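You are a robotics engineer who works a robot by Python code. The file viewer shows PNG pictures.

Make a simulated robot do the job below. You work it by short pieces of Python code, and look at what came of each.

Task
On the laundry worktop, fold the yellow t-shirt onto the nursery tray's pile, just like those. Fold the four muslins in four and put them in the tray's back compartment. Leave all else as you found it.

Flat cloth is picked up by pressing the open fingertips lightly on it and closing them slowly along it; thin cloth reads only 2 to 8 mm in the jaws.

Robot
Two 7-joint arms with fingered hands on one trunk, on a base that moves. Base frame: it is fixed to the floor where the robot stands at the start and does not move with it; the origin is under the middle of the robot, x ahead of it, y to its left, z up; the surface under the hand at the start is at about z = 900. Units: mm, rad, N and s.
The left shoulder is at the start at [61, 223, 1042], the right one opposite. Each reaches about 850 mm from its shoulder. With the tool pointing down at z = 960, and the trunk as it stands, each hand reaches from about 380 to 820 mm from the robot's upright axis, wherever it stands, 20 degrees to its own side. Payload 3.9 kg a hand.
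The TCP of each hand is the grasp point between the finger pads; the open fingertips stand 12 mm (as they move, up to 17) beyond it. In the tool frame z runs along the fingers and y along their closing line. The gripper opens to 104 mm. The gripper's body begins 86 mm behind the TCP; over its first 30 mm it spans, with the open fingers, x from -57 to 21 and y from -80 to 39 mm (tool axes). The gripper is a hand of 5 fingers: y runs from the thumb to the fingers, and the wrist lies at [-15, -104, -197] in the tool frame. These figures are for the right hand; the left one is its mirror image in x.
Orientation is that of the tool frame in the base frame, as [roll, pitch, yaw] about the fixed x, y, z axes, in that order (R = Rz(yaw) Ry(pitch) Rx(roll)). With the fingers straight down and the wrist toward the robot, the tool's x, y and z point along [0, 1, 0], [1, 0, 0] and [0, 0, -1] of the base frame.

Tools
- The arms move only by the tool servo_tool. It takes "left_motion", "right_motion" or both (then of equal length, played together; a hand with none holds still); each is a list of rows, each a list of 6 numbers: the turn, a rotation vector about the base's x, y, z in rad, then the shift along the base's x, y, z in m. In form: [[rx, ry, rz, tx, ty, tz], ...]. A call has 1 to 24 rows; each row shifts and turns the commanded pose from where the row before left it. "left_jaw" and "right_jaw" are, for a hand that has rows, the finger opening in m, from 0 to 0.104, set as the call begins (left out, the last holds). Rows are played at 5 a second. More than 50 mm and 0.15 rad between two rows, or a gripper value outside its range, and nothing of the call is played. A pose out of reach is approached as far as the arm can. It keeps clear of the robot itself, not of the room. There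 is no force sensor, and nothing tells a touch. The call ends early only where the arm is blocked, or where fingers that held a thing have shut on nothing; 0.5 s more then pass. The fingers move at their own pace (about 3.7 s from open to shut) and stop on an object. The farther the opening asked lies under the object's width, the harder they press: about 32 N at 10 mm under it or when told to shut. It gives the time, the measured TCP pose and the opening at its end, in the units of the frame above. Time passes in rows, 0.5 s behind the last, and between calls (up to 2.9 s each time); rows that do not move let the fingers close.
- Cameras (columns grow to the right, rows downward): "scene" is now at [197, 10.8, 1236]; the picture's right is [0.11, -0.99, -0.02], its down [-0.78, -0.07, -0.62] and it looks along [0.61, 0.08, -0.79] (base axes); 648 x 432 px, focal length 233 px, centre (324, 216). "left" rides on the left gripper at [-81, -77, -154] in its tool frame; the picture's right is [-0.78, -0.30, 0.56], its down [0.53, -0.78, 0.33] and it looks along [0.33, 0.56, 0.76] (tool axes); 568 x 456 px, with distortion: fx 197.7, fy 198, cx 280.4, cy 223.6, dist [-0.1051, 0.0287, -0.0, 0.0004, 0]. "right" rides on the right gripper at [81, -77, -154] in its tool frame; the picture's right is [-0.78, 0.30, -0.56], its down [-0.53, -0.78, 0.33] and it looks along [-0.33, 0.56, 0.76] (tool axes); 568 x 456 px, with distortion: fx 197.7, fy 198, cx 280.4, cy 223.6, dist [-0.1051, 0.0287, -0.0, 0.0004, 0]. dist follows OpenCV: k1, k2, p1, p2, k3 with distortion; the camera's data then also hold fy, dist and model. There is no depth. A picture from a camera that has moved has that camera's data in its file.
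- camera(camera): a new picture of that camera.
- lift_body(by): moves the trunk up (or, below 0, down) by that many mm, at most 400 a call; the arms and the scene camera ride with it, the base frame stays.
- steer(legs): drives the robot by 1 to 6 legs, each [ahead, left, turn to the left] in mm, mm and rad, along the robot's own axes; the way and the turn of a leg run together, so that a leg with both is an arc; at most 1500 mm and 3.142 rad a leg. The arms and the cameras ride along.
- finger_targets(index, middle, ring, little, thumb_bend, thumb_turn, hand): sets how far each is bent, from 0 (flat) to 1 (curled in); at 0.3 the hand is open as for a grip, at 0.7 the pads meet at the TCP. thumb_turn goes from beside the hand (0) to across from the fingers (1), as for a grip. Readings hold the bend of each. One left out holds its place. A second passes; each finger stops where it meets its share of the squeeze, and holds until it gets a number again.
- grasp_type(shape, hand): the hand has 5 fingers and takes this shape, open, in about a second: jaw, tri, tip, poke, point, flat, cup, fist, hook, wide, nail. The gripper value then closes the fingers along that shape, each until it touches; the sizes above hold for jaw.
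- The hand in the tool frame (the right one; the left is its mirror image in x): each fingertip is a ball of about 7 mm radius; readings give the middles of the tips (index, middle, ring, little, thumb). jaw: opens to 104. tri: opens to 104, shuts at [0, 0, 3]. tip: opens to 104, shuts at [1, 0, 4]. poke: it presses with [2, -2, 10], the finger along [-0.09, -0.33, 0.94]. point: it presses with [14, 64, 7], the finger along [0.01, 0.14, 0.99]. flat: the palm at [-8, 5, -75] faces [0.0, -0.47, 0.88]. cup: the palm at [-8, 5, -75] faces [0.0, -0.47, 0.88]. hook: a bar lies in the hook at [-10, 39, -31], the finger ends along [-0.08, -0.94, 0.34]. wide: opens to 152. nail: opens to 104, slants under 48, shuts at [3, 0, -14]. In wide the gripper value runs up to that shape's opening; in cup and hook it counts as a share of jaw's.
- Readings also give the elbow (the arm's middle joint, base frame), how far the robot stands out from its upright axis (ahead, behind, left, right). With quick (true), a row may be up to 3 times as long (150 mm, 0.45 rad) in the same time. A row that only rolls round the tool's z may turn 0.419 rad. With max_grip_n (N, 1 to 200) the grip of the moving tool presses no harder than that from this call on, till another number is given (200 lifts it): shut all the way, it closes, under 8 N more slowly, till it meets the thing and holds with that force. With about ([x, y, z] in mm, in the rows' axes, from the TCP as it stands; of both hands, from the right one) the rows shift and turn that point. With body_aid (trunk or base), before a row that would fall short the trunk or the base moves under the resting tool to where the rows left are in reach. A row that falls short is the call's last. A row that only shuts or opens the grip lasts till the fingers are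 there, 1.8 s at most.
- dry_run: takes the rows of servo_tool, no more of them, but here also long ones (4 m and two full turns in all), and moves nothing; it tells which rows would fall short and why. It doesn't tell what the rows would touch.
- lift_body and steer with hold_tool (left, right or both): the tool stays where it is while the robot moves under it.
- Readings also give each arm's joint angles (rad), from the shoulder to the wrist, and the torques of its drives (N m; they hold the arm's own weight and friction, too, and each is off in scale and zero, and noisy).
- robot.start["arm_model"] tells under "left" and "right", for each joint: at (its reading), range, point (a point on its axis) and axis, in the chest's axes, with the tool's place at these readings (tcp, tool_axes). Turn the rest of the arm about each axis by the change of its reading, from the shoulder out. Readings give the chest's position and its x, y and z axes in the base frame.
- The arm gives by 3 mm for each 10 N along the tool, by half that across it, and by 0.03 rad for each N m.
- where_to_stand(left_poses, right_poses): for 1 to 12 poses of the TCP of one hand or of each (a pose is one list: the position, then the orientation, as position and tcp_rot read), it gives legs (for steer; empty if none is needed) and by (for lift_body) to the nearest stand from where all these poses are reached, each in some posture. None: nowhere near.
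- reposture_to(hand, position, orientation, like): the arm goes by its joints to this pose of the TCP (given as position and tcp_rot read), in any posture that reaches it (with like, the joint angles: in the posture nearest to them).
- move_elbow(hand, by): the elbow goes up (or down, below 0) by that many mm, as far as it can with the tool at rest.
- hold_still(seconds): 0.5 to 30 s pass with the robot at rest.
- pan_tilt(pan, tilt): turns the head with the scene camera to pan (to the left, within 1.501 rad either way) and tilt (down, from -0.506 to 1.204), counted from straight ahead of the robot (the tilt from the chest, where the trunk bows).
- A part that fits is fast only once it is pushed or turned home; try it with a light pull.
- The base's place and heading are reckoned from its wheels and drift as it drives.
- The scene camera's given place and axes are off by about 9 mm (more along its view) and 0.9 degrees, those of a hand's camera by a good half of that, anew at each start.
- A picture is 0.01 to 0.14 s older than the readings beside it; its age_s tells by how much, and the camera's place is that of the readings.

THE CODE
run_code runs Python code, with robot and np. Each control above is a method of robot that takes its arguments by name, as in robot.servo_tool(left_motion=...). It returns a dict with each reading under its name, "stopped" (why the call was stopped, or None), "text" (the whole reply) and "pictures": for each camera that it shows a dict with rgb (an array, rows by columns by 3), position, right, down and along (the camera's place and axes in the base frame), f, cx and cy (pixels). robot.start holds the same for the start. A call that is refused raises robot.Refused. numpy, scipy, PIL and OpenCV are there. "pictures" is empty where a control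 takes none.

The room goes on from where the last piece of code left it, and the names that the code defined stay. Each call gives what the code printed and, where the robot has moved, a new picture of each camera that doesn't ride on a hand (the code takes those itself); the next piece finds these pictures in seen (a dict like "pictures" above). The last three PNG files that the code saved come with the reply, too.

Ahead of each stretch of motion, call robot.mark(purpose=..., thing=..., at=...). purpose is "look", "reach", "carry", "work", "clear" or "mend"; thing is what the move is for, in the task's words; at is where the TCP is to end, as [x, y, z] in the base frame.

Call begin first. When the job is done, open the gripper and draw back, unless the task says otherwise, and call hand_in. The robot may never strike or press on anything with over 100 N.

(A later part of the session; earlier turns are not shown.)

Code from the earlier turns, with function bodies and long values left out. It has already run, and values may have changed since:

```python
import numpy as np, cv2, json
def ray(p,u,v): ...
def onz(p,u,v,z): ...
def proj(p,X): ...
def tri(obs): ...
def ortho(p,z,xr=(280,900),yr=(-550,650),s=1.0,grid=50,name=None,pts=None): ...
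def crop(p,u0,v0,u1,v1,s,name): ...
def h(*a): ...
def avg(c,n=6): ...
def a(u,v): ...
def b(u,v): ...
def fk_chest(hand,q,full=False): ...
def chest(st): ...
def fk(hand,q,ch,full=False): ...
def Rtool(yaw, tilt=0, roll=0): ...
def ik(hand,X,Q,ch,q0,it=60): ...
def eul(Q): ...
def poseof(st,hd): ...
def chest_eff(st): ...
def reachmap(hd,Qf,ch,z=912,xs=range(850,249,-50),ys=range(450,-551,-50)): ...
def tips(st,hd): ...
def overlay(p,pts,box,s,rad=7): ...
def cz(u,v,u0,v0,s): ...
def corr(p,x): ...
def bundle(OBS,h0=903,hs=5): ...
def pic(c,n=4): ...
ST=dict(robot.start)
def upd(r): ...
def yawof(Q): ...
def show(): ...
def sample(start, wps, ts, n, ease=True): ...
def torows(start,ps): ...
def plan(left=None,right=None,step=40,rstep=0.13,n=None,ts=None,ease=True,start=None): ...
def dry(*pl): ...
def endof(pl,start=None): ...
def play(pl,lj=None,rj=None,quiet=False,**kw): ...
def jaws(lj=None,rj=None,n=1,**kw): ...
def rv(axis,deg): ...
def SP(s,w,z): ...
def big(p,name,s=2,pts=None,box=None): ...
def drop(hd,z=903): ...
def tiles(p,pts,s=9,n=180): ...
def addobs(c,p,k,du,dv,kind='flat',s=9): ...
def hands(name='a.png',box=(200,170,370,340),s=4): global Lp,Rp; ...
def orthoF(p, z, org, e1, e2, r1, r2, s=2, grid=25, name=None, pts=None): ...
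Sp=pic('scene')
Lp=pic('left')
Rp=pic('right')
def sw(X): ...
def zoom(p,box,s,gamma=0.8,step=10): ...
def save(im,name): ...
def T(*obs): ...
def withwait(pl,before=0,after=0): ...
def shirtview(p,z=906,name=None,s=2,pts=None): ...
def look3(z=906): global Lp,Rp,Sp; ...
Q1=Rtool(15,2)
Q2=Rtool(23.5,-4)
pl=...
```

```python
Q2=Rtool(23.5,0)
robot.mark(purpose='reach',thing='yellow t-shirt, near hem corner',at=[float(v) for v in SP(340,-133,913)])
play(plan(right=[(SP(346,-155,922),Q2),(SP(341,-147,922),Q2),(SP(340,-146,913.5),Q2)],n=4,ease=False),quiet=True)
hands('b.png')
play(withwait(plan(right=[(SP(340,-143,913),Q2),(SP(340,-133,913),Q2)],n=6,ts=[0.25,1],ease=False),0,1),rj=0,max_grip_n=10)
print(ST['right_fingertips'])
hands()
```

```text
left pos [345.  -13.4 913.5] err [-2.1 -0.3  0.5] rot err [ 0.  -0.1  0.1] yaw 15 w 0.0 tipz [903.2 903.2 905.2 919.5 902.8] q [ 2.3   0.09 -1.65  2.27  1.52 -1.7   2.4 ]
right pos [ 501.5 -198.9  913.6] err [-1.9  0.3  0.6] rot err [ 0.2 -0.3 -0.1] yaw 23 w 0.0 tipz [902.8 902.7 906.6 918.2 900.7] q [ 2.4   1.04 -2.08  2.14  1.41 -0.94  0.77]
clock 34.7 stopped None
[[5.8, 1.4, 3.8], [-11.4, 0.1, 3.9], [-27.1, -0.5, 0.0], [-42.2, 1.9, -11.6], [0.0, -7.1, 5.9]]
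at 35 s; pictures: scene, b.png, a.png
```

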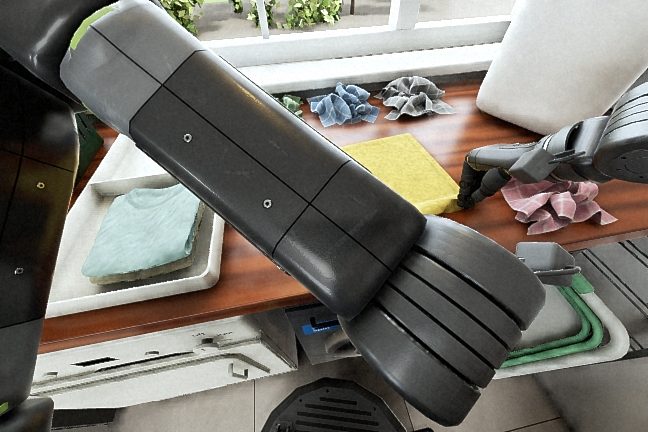

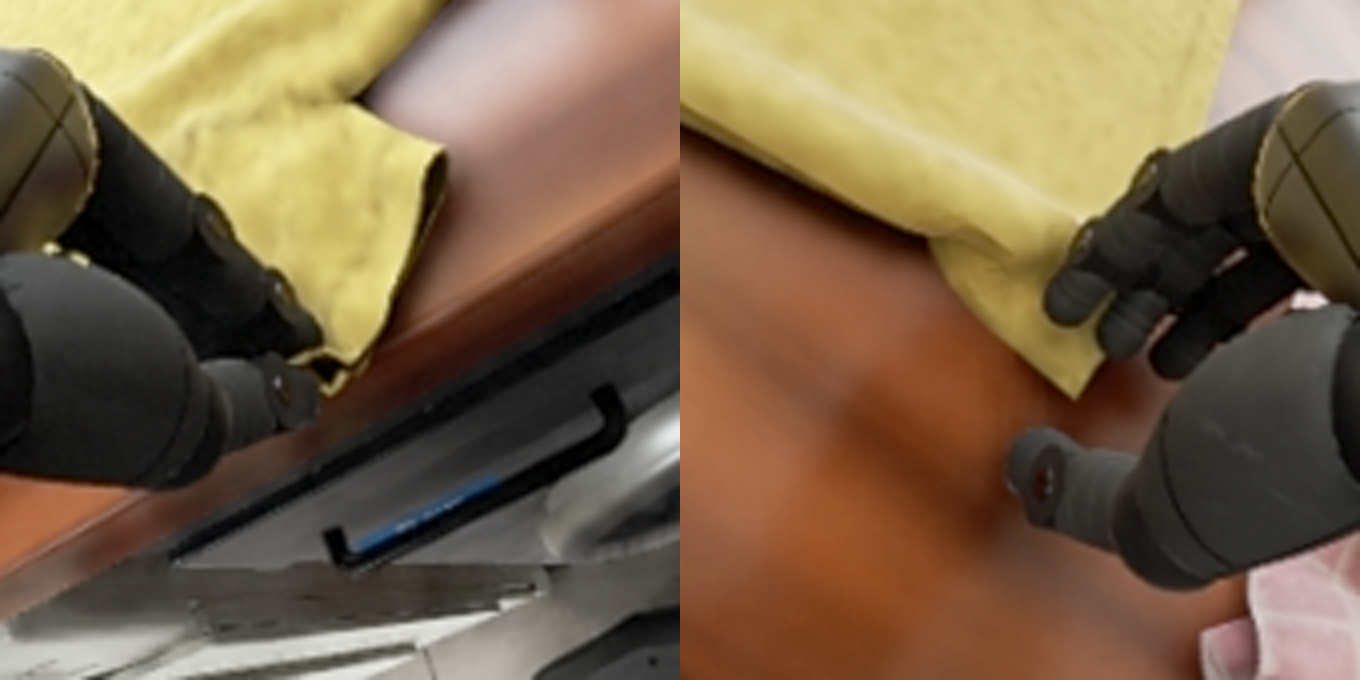

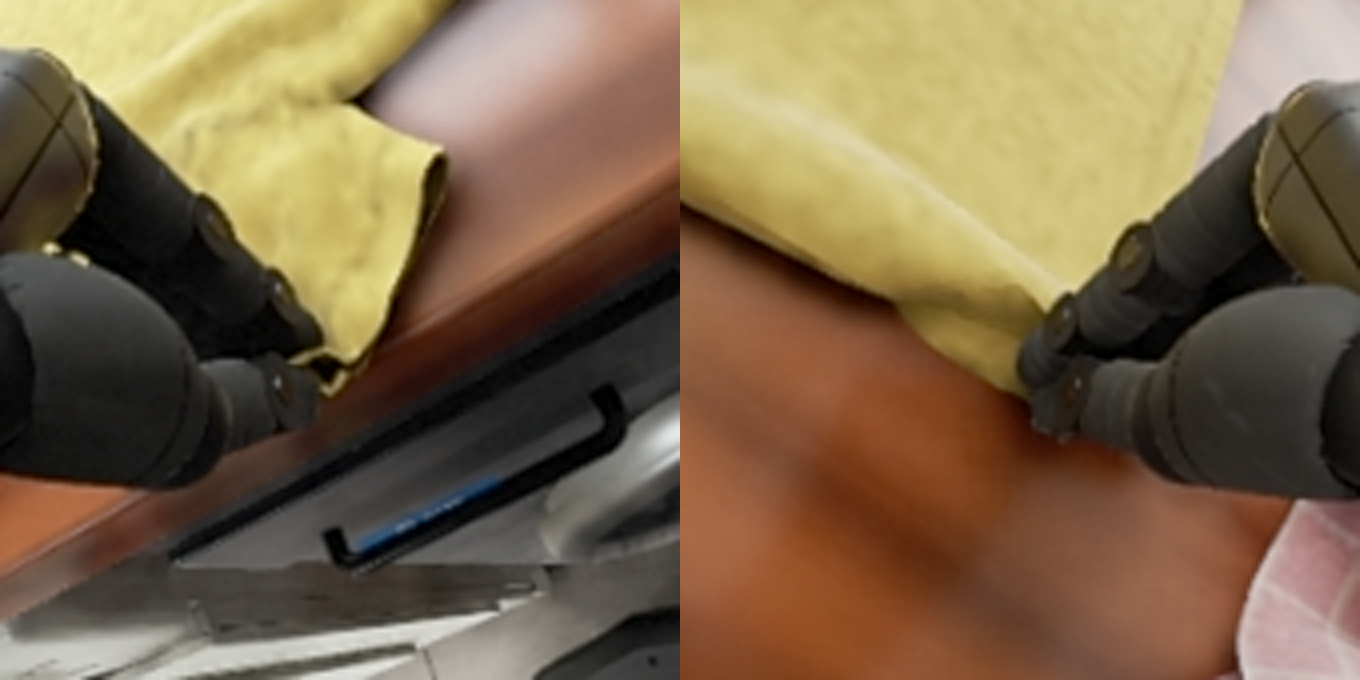

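```python
robot.mark(purpose='work',thing='yellow t-shirt, fold the near side in',at=[float(v) for v in SP(108,18,925)])
for tl,tr in ((35,40),(30,35),(25,30),(15,25)):
    fr=[0.05,0.2,0.45,0.7,0.9,1]
    Lw=[(SP(107,w,z),Rtool(15+15*f,-tl*f)) for (w,z),f in zip([(-175,950),(-130,990),(-85,1003),(-30,985),(4,950),(18,925)],fr)]
    Rw=[(SP(s,w,z),Rtool(23.5,-tr*f)) for (s,w,z),f in zip([(345,-126,927),(349,-112,942),(350,-96,948),(350,-76,942),(350,-64,931),(350,-58,922)],fr)]
    pl=plan(left=Lw,right=Rw,step=26,rstep=0.1)
    if dry(pl): play(pl);break
look3(906)
```

```text
DRY 14 rows: every row is in reach
left pos [546.6  75.1 923.6] err [-2.2  0.4 -1.4] rot err [ 0.1 -0.2 -0.1] yaw 30 w 0.0 tipz [911.6 915.1 914.8 926.4 917.1] q [ 2.03  0.43 -1.64  1.42  1.76 -1.64  1.51]
right pos [ 572.6 -177.9  919.9] err [-3.5  0.6 -2.1] rot err [-0.1  0.1  0.1] yaw 24 w 0.0 tipz [907.  908.6 911.4 918.8 914.2] q [ 2.18  0.41 -2.03  1.16  2.04 -1.53  0.23]
clock 38.3 stopped None
at 41 s; pictures: scene, a.png, b.png, c.png
```

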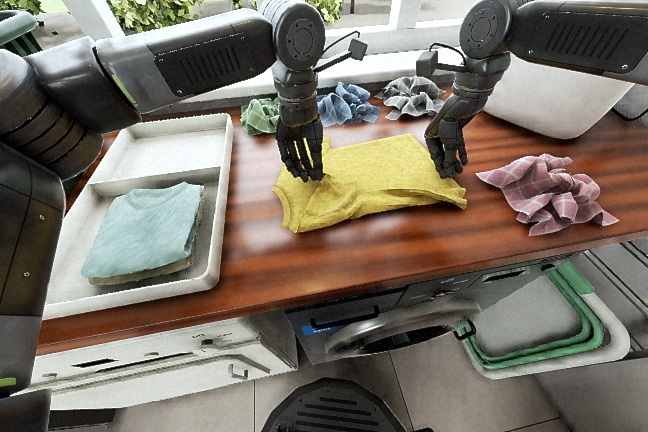

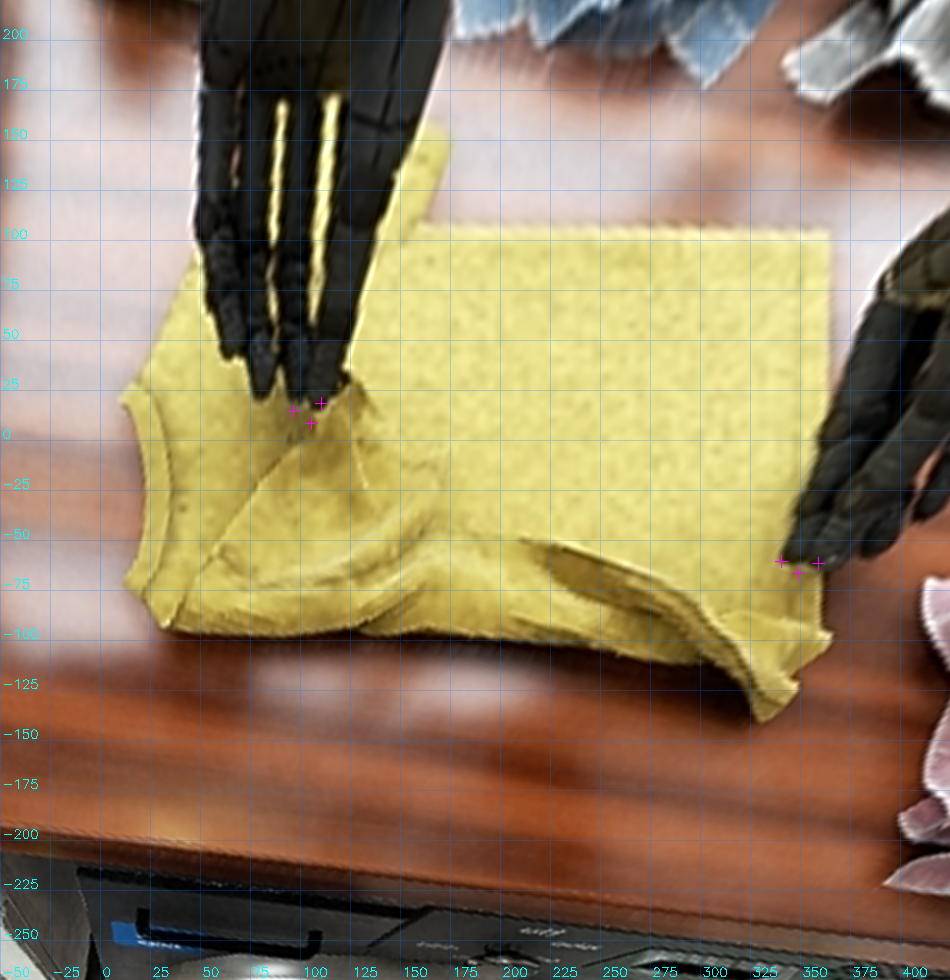

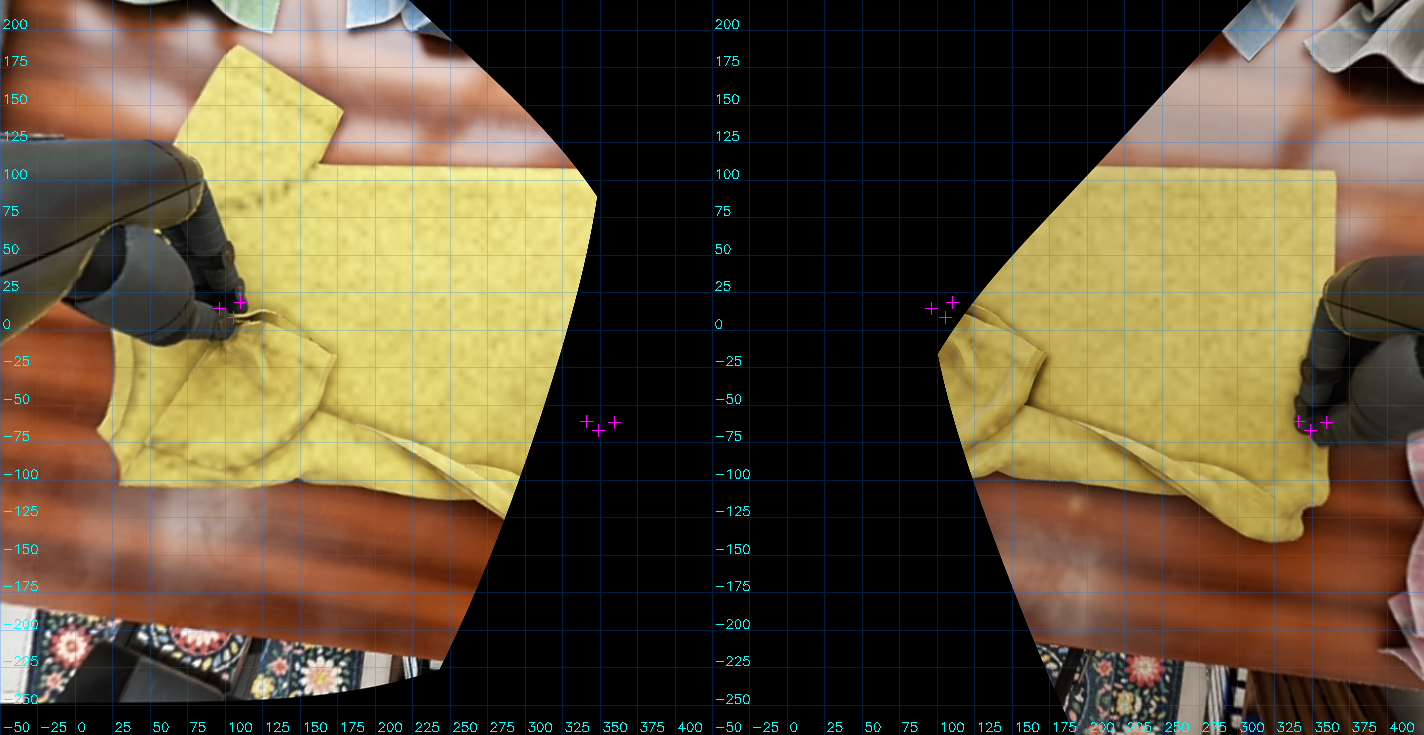

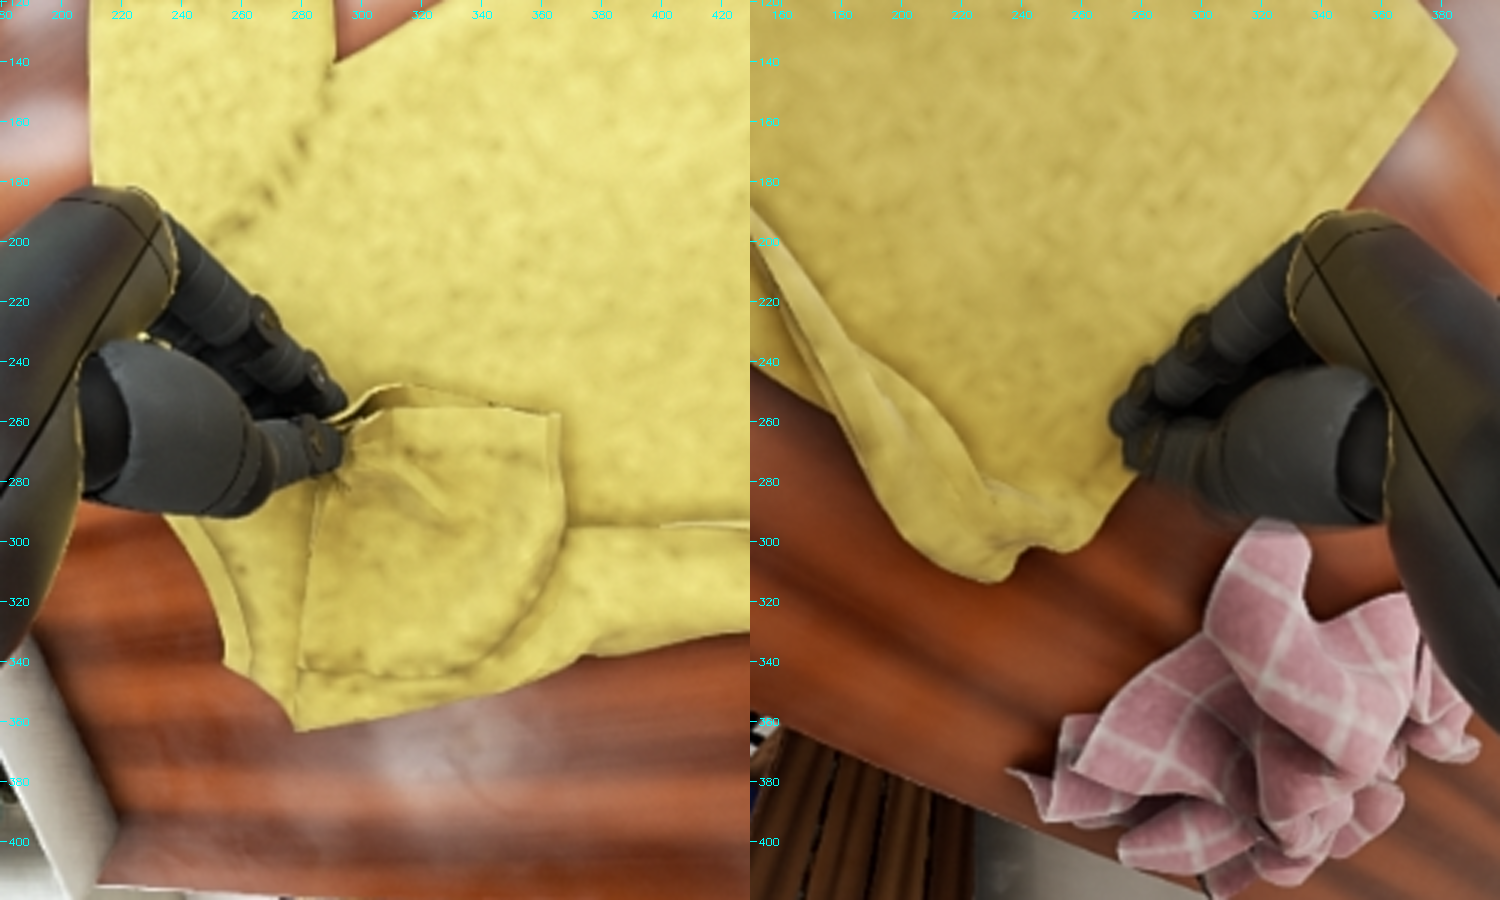

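```python
save(zoom(Sp,(360,165,480,225),11),'a.png');save(zoom(Rp,(100,130,300,330),6),'b.png');save(zoom(Lp,(350,220,568,380),6),'c.png')
```

```text
at 41 s; pictures: a.png, b.png, c.png
```

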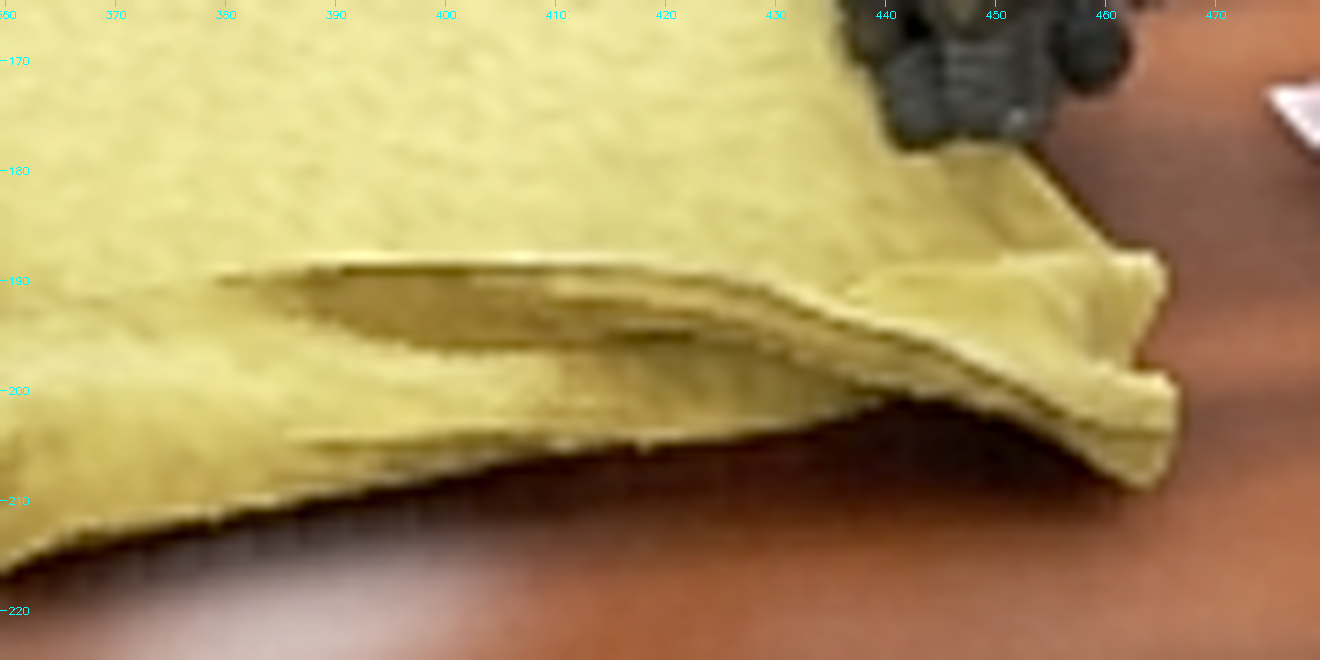

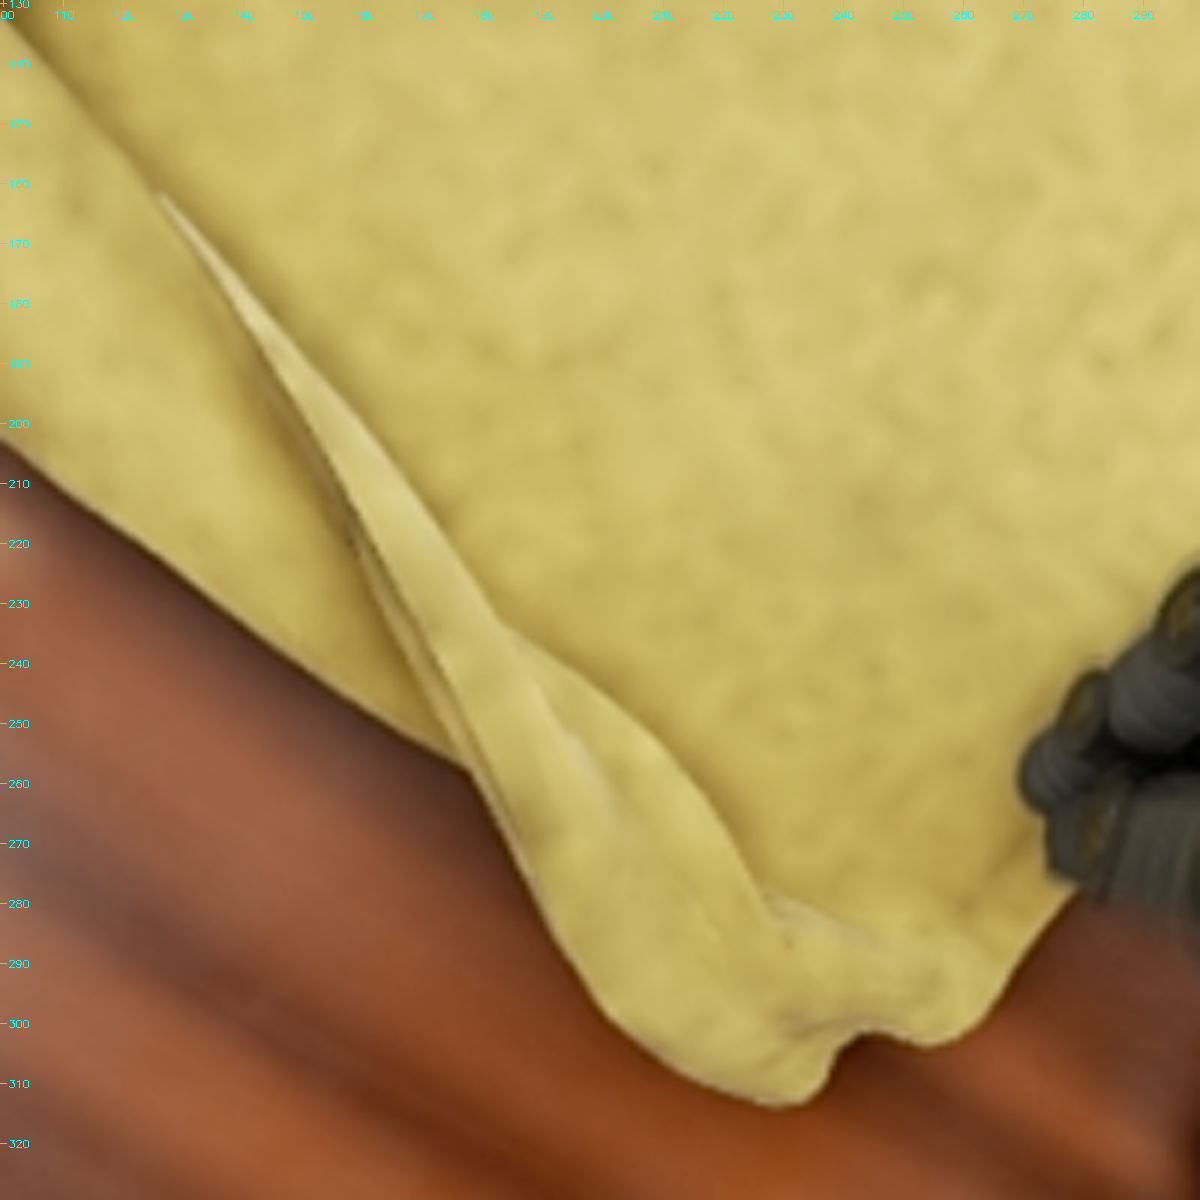

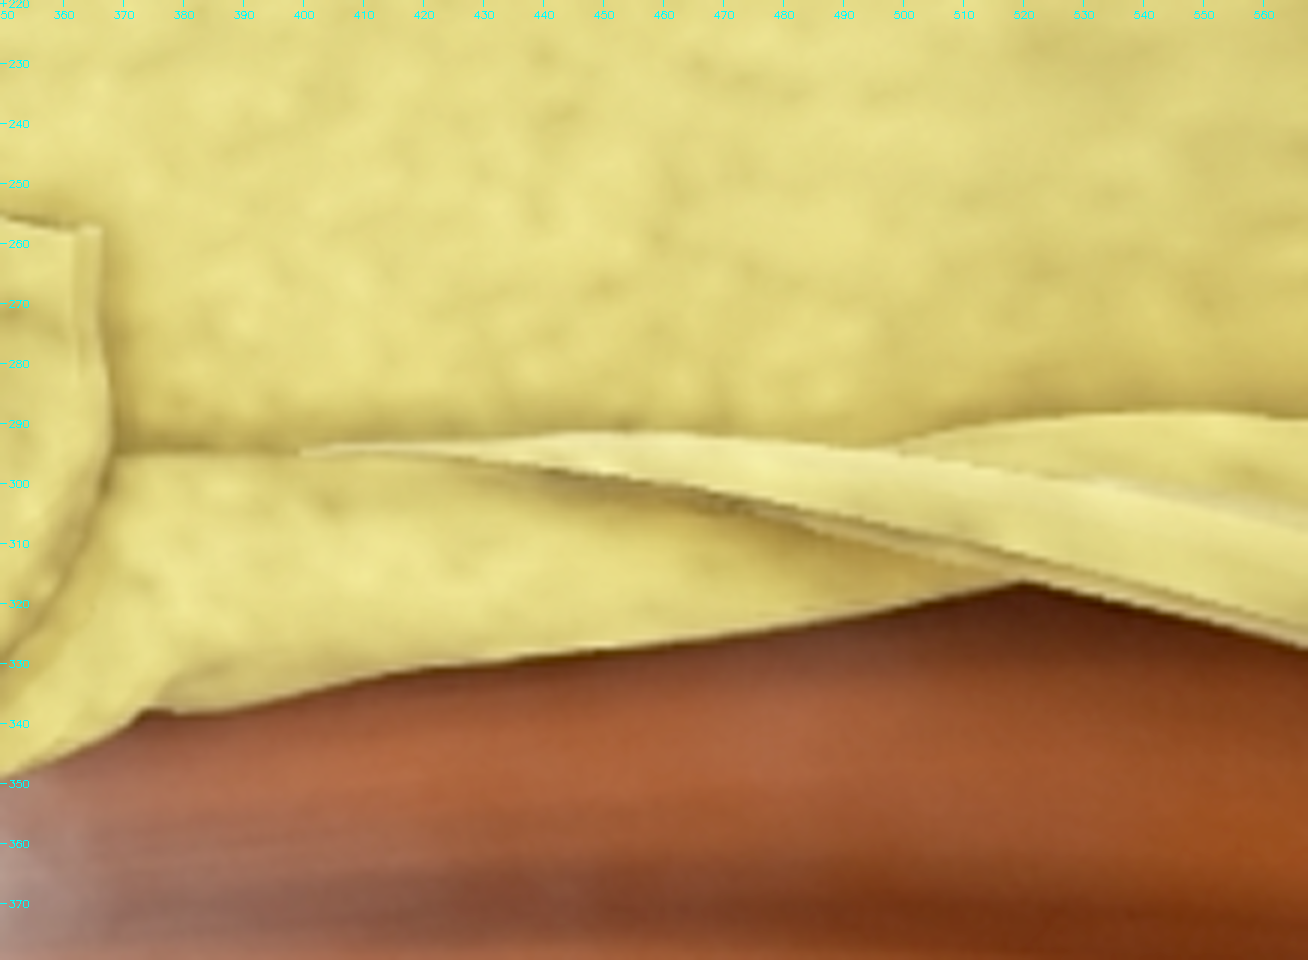

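```python
robot.mark(purpose='mend',thing='yellow t-shirt, near hem corner',at=[float(v) for v in SP(311,-116,915)])
Q3=Rtool(23.5,22)
pl=plan(right=[(SP(340,-75,950),Rtool(23.5,-25)),(SP(314,-133,950),Rtool(23.5,14)),(SP(312,-130,922.5),Q3)],step=22)
if dry(pl): play(pl,rj=34)
hands()
```

```text
DRY 11 rows: every row is in reach
left pos [546.2  74.2 924. ] err [-2.6 -0.5 -1. ] rot err [ 0.2 -0.3 -0.1] yaw 30 w 0.0 tipz [910.4 915.5 915.2 926.8 917.4] q [ 2.02  0.43 -1.64  1.41  1.76 -1.64  1.5 ]
right pos [ 490.8 -172.3  921.3] err [-4.2  0.1 -1.2] rot err [-0.1 -0.2  0. ] yaw 24 w 32.8 tipz [919.6 919.6 922.1 936.  902.9] q [ 2.33  1.19 -2.1   2.42  0.74 -0.81  1.23]
clock 43.6 stopped None
at 44 s; pictures: scene, a.png
```

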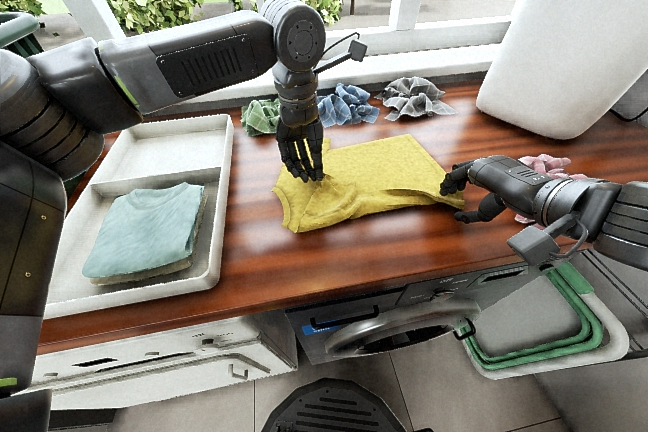

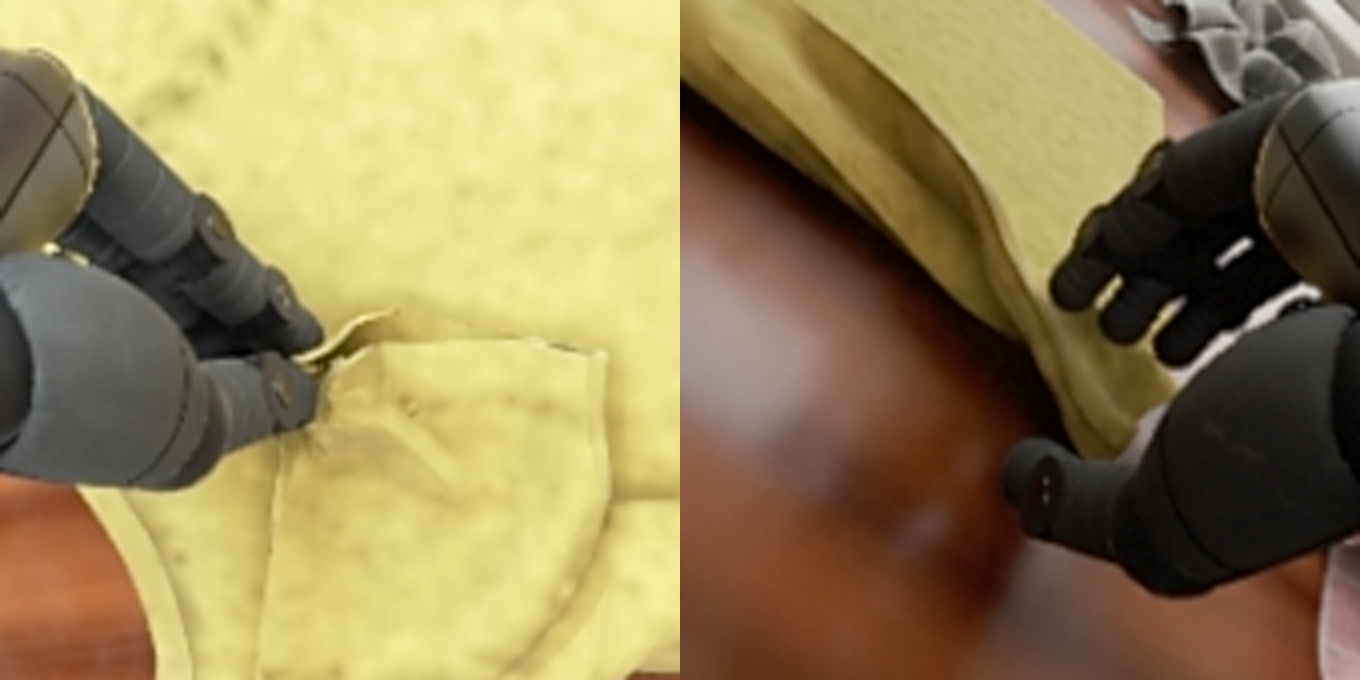

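```python
play(plan(right=[(SP(310,-113,922),Q3)],n=3),quiet=True)
hands('b.png')
play(withwait(plan(right=[(SP(310,-110,916),Q3)],n=6,ease=False),0,2),rj=0,max_grip_n=20)
print(ST['right_fingertips'])
hands()
```

```text
left pos [546.2  74.1 923.8] err [-2.6 -0.6 -1.2] rot err [ 0.2 -0.3 -0.1] yaw 30 w 0.0 tipz [910.2 915.3 915.  926.6 917.2] q [ 2.02  0.43 -1.64  1.41  1.76 -1.64  1.5 ]
right pos [ 508.9 -163.1  917. ] err [-3.6 -0.5  1. ] rot err [-0.2 -0.3  0. ] yaw 24 w 0.0 tipz [908.2 906.4 909.3 921.9 903.1] q [ 2.28  1.12 -2.08  2.36  0.7  -0.79  1.27]
clock 46.6 stopped None
[[8.1, 4.1, 3.6], [-12.0, 4.9, 5.9], [-26.6, 0.0, 0.9], [-41.6, 2.3, -11.7], [1.5, -8.9, 3.8]]
at 47 s; pictures: scene, b.png, a.png
```

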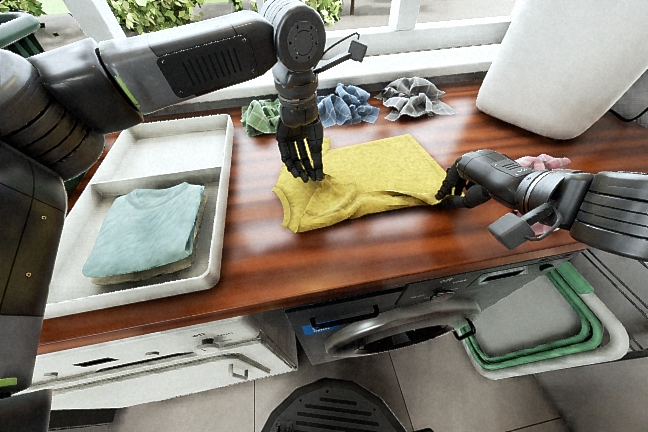

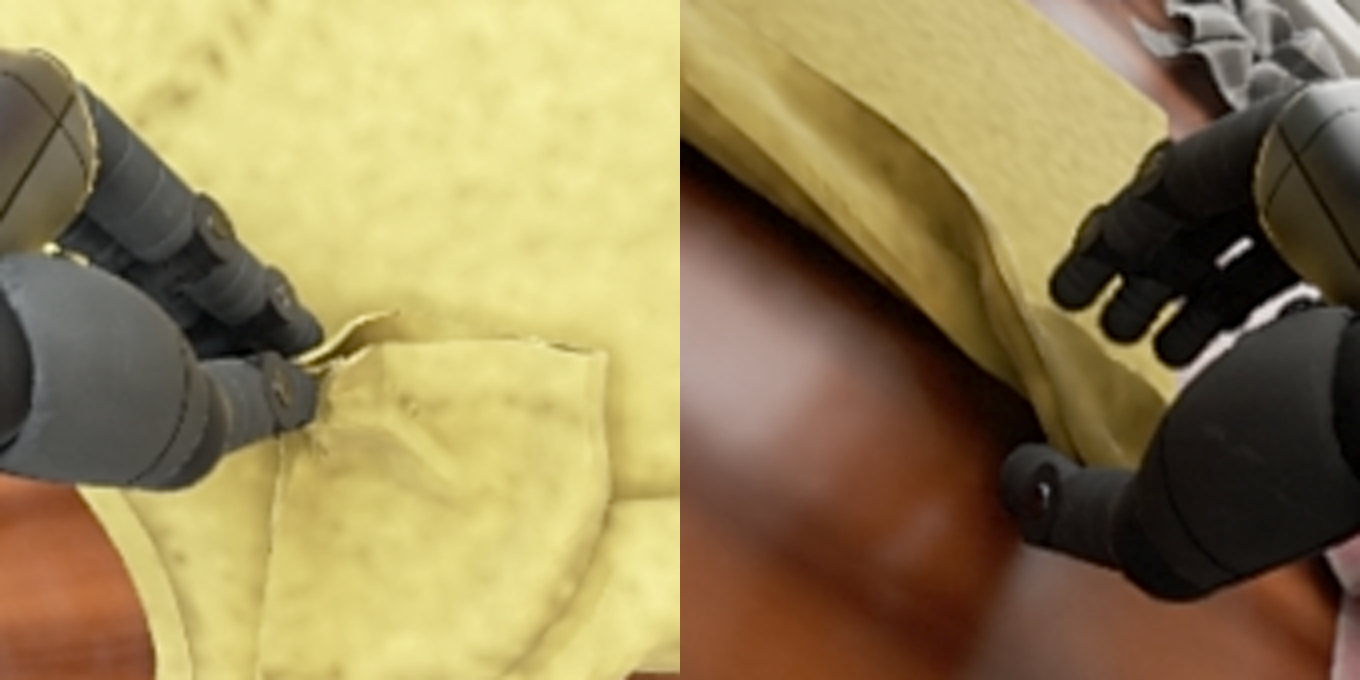

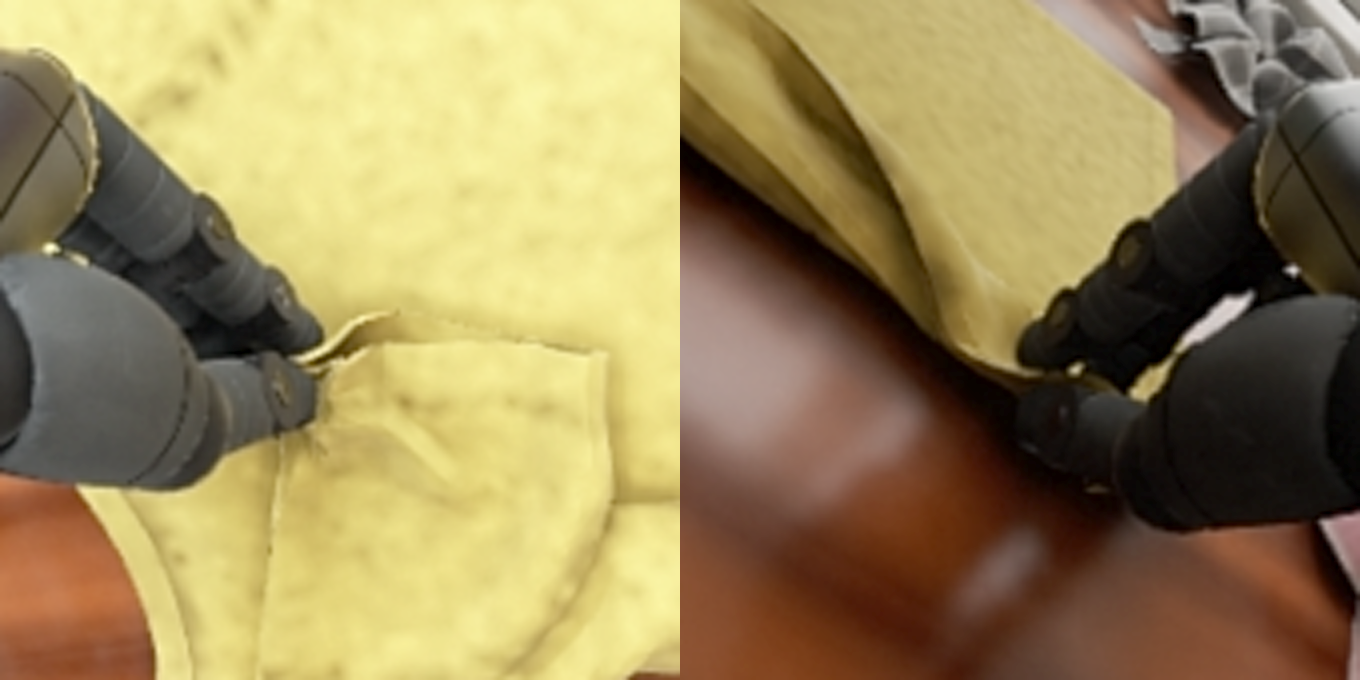

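```python
def gap(hd):
    f=np.array(ST[hd+'_fingertips']);return (f[:2,1]-f[4,1]).round(1)
robot.mark(purpose='work',thing='yellow t-shirt, fold the near side in',at=[float(v) for v in SP(324,-60,922)])
for tl in (50,45,40):
    pl=plan(right=[(SP(316,-108,936),Rtool(23.5,8)),(SP(322,-90,946),Rtool(23.5,-12)),(SP(324,-68,938),Rtool(23.5,-32)),(SP(324,-58,924),Rtool(23.5,-tl))],step=14,rstep=0.14)
    if dry(pl): play(pl);break
print(gap('right'),gap('left'))
look3(906)
```

```text
DRY 11 rows: every row is in reach
left pos [545.8  75.2 924.2] err [-3.   0.5 -0.8] rot err [ 0.   0.3 -0.1] yaw 30 w 0.0 tipz [910.6 915.7 915.5 927.  917.7] q [ 2.03  0.43 -1.64  1.42  1.76 -1.65  1.5 ]
right pos [ 563.6 -153.8  922.9] err [-2.2  0.8 -1.1] rot err [ 0.1 -0.1 -0.4] yaw 23 w 0.0 tipz [909.2 909.7 915.3 921.6 920.7] q [ 2.16  0.25 -2.1   0.97  2.16 -1.68  0.18]
clock 49.2 stopped None
[13.8 13.5] [10.7  6.9]
at 51 s; pictures: scene, a.png, b.png, c.png
```

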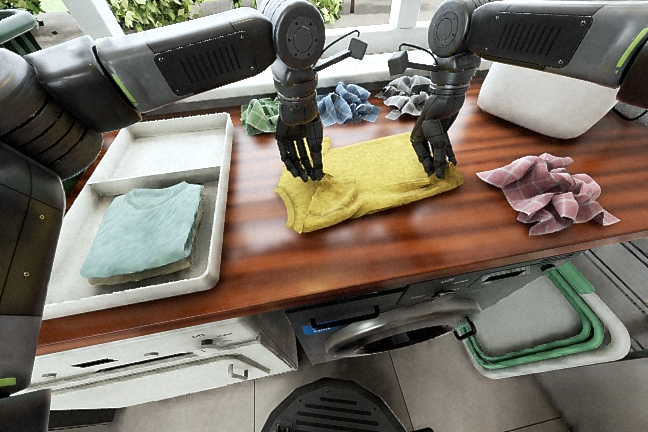

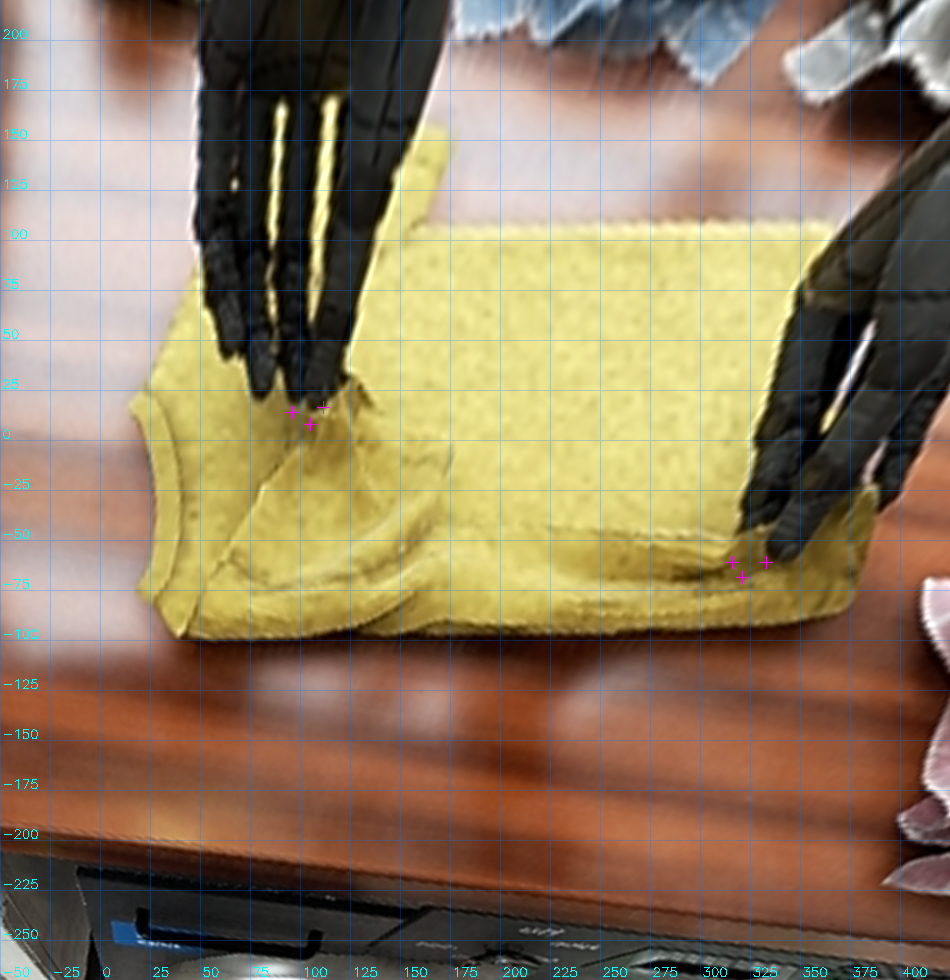

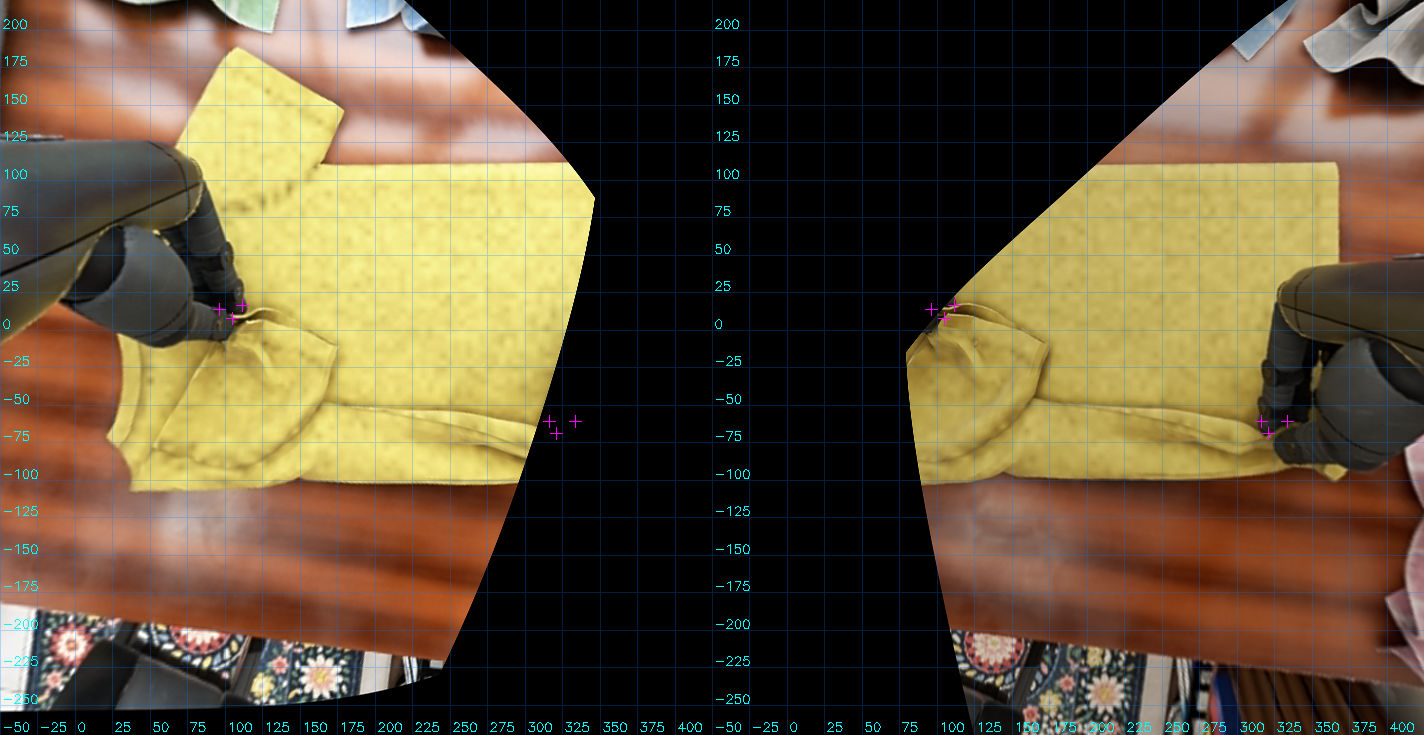

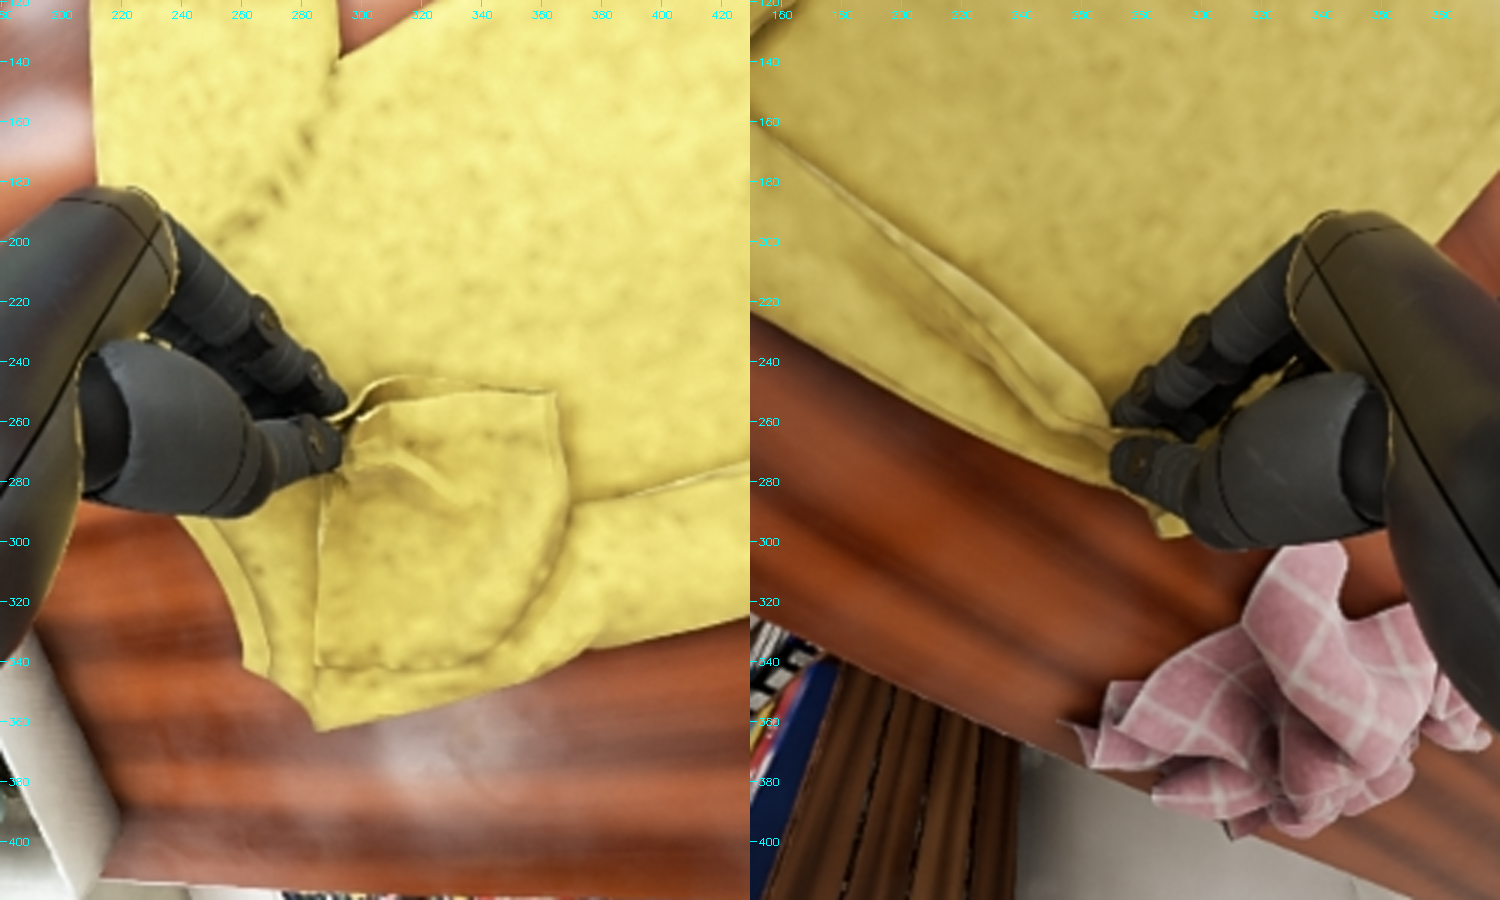

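```python
robot.mark(purpose='clear',thing='yellow t-shirt, near side',at=[float(v) for v in SP(108,70,930)])
p1=plan(left=[(SP(108,26,924),Rtool(28,-22)),(SP(108,48,921),Rtool(25,2)),(SP(108,72,926),Rtool(24,8))],right=[(SP(326,-48,925),Rtool(23.5,-30)),(SP(330,-26,922),Rtool(23.5,0)),(SP(332,0,926),Rtool(22,8))],n=10,ts=[0.35,0.75,1],ease=False)
e=endof(p1)
p2=plan(left=[(SP(108,110,955),Rtool(23.5,3)),(SP(106,163,945),Rtool(23.5))],right=[(SP(338,40,950),Rtool(18,3)),(SP(346,88,945),Rtool(12))],start=e,step=25)
if dry(p1,p2):
    play(p1,lj=24,rj=24,quiet=True)
    robot.mark(purpose='reach',thing='yellow t-shirt, far cuff and far hem corner',at=[float(v) for v in SP(106,165,913)])
    play(p2)
look3(904)
```

```text
DRY 15 rows: every row is in reach
left pos [679.2 133.5 943. ] err [-2.2  0.  -2. ] rot err [ 0.  -0.1  0. ] yaw 24 w 26.0 tipz [932.2 931.9 935.2 948.6 932.7] q [ 2.13  0.4  -1.83  1.35  1.28 -1.38  1.39]
right pos [ 707.2 -117.   943.5] err [-1.2 -0.5 -1.5] rot err [-0.2  0.2  0.1] yaw 12 w 25.6 tipz [931.9 932.6 936.4 948.5 933.9] q [ 2.22  0.4  -2.06  1.23  1.7  -0.9   0.64]
clock 56.8 stopped None
at 57 s; pictures: scene, a.png, b.png, c.png
```

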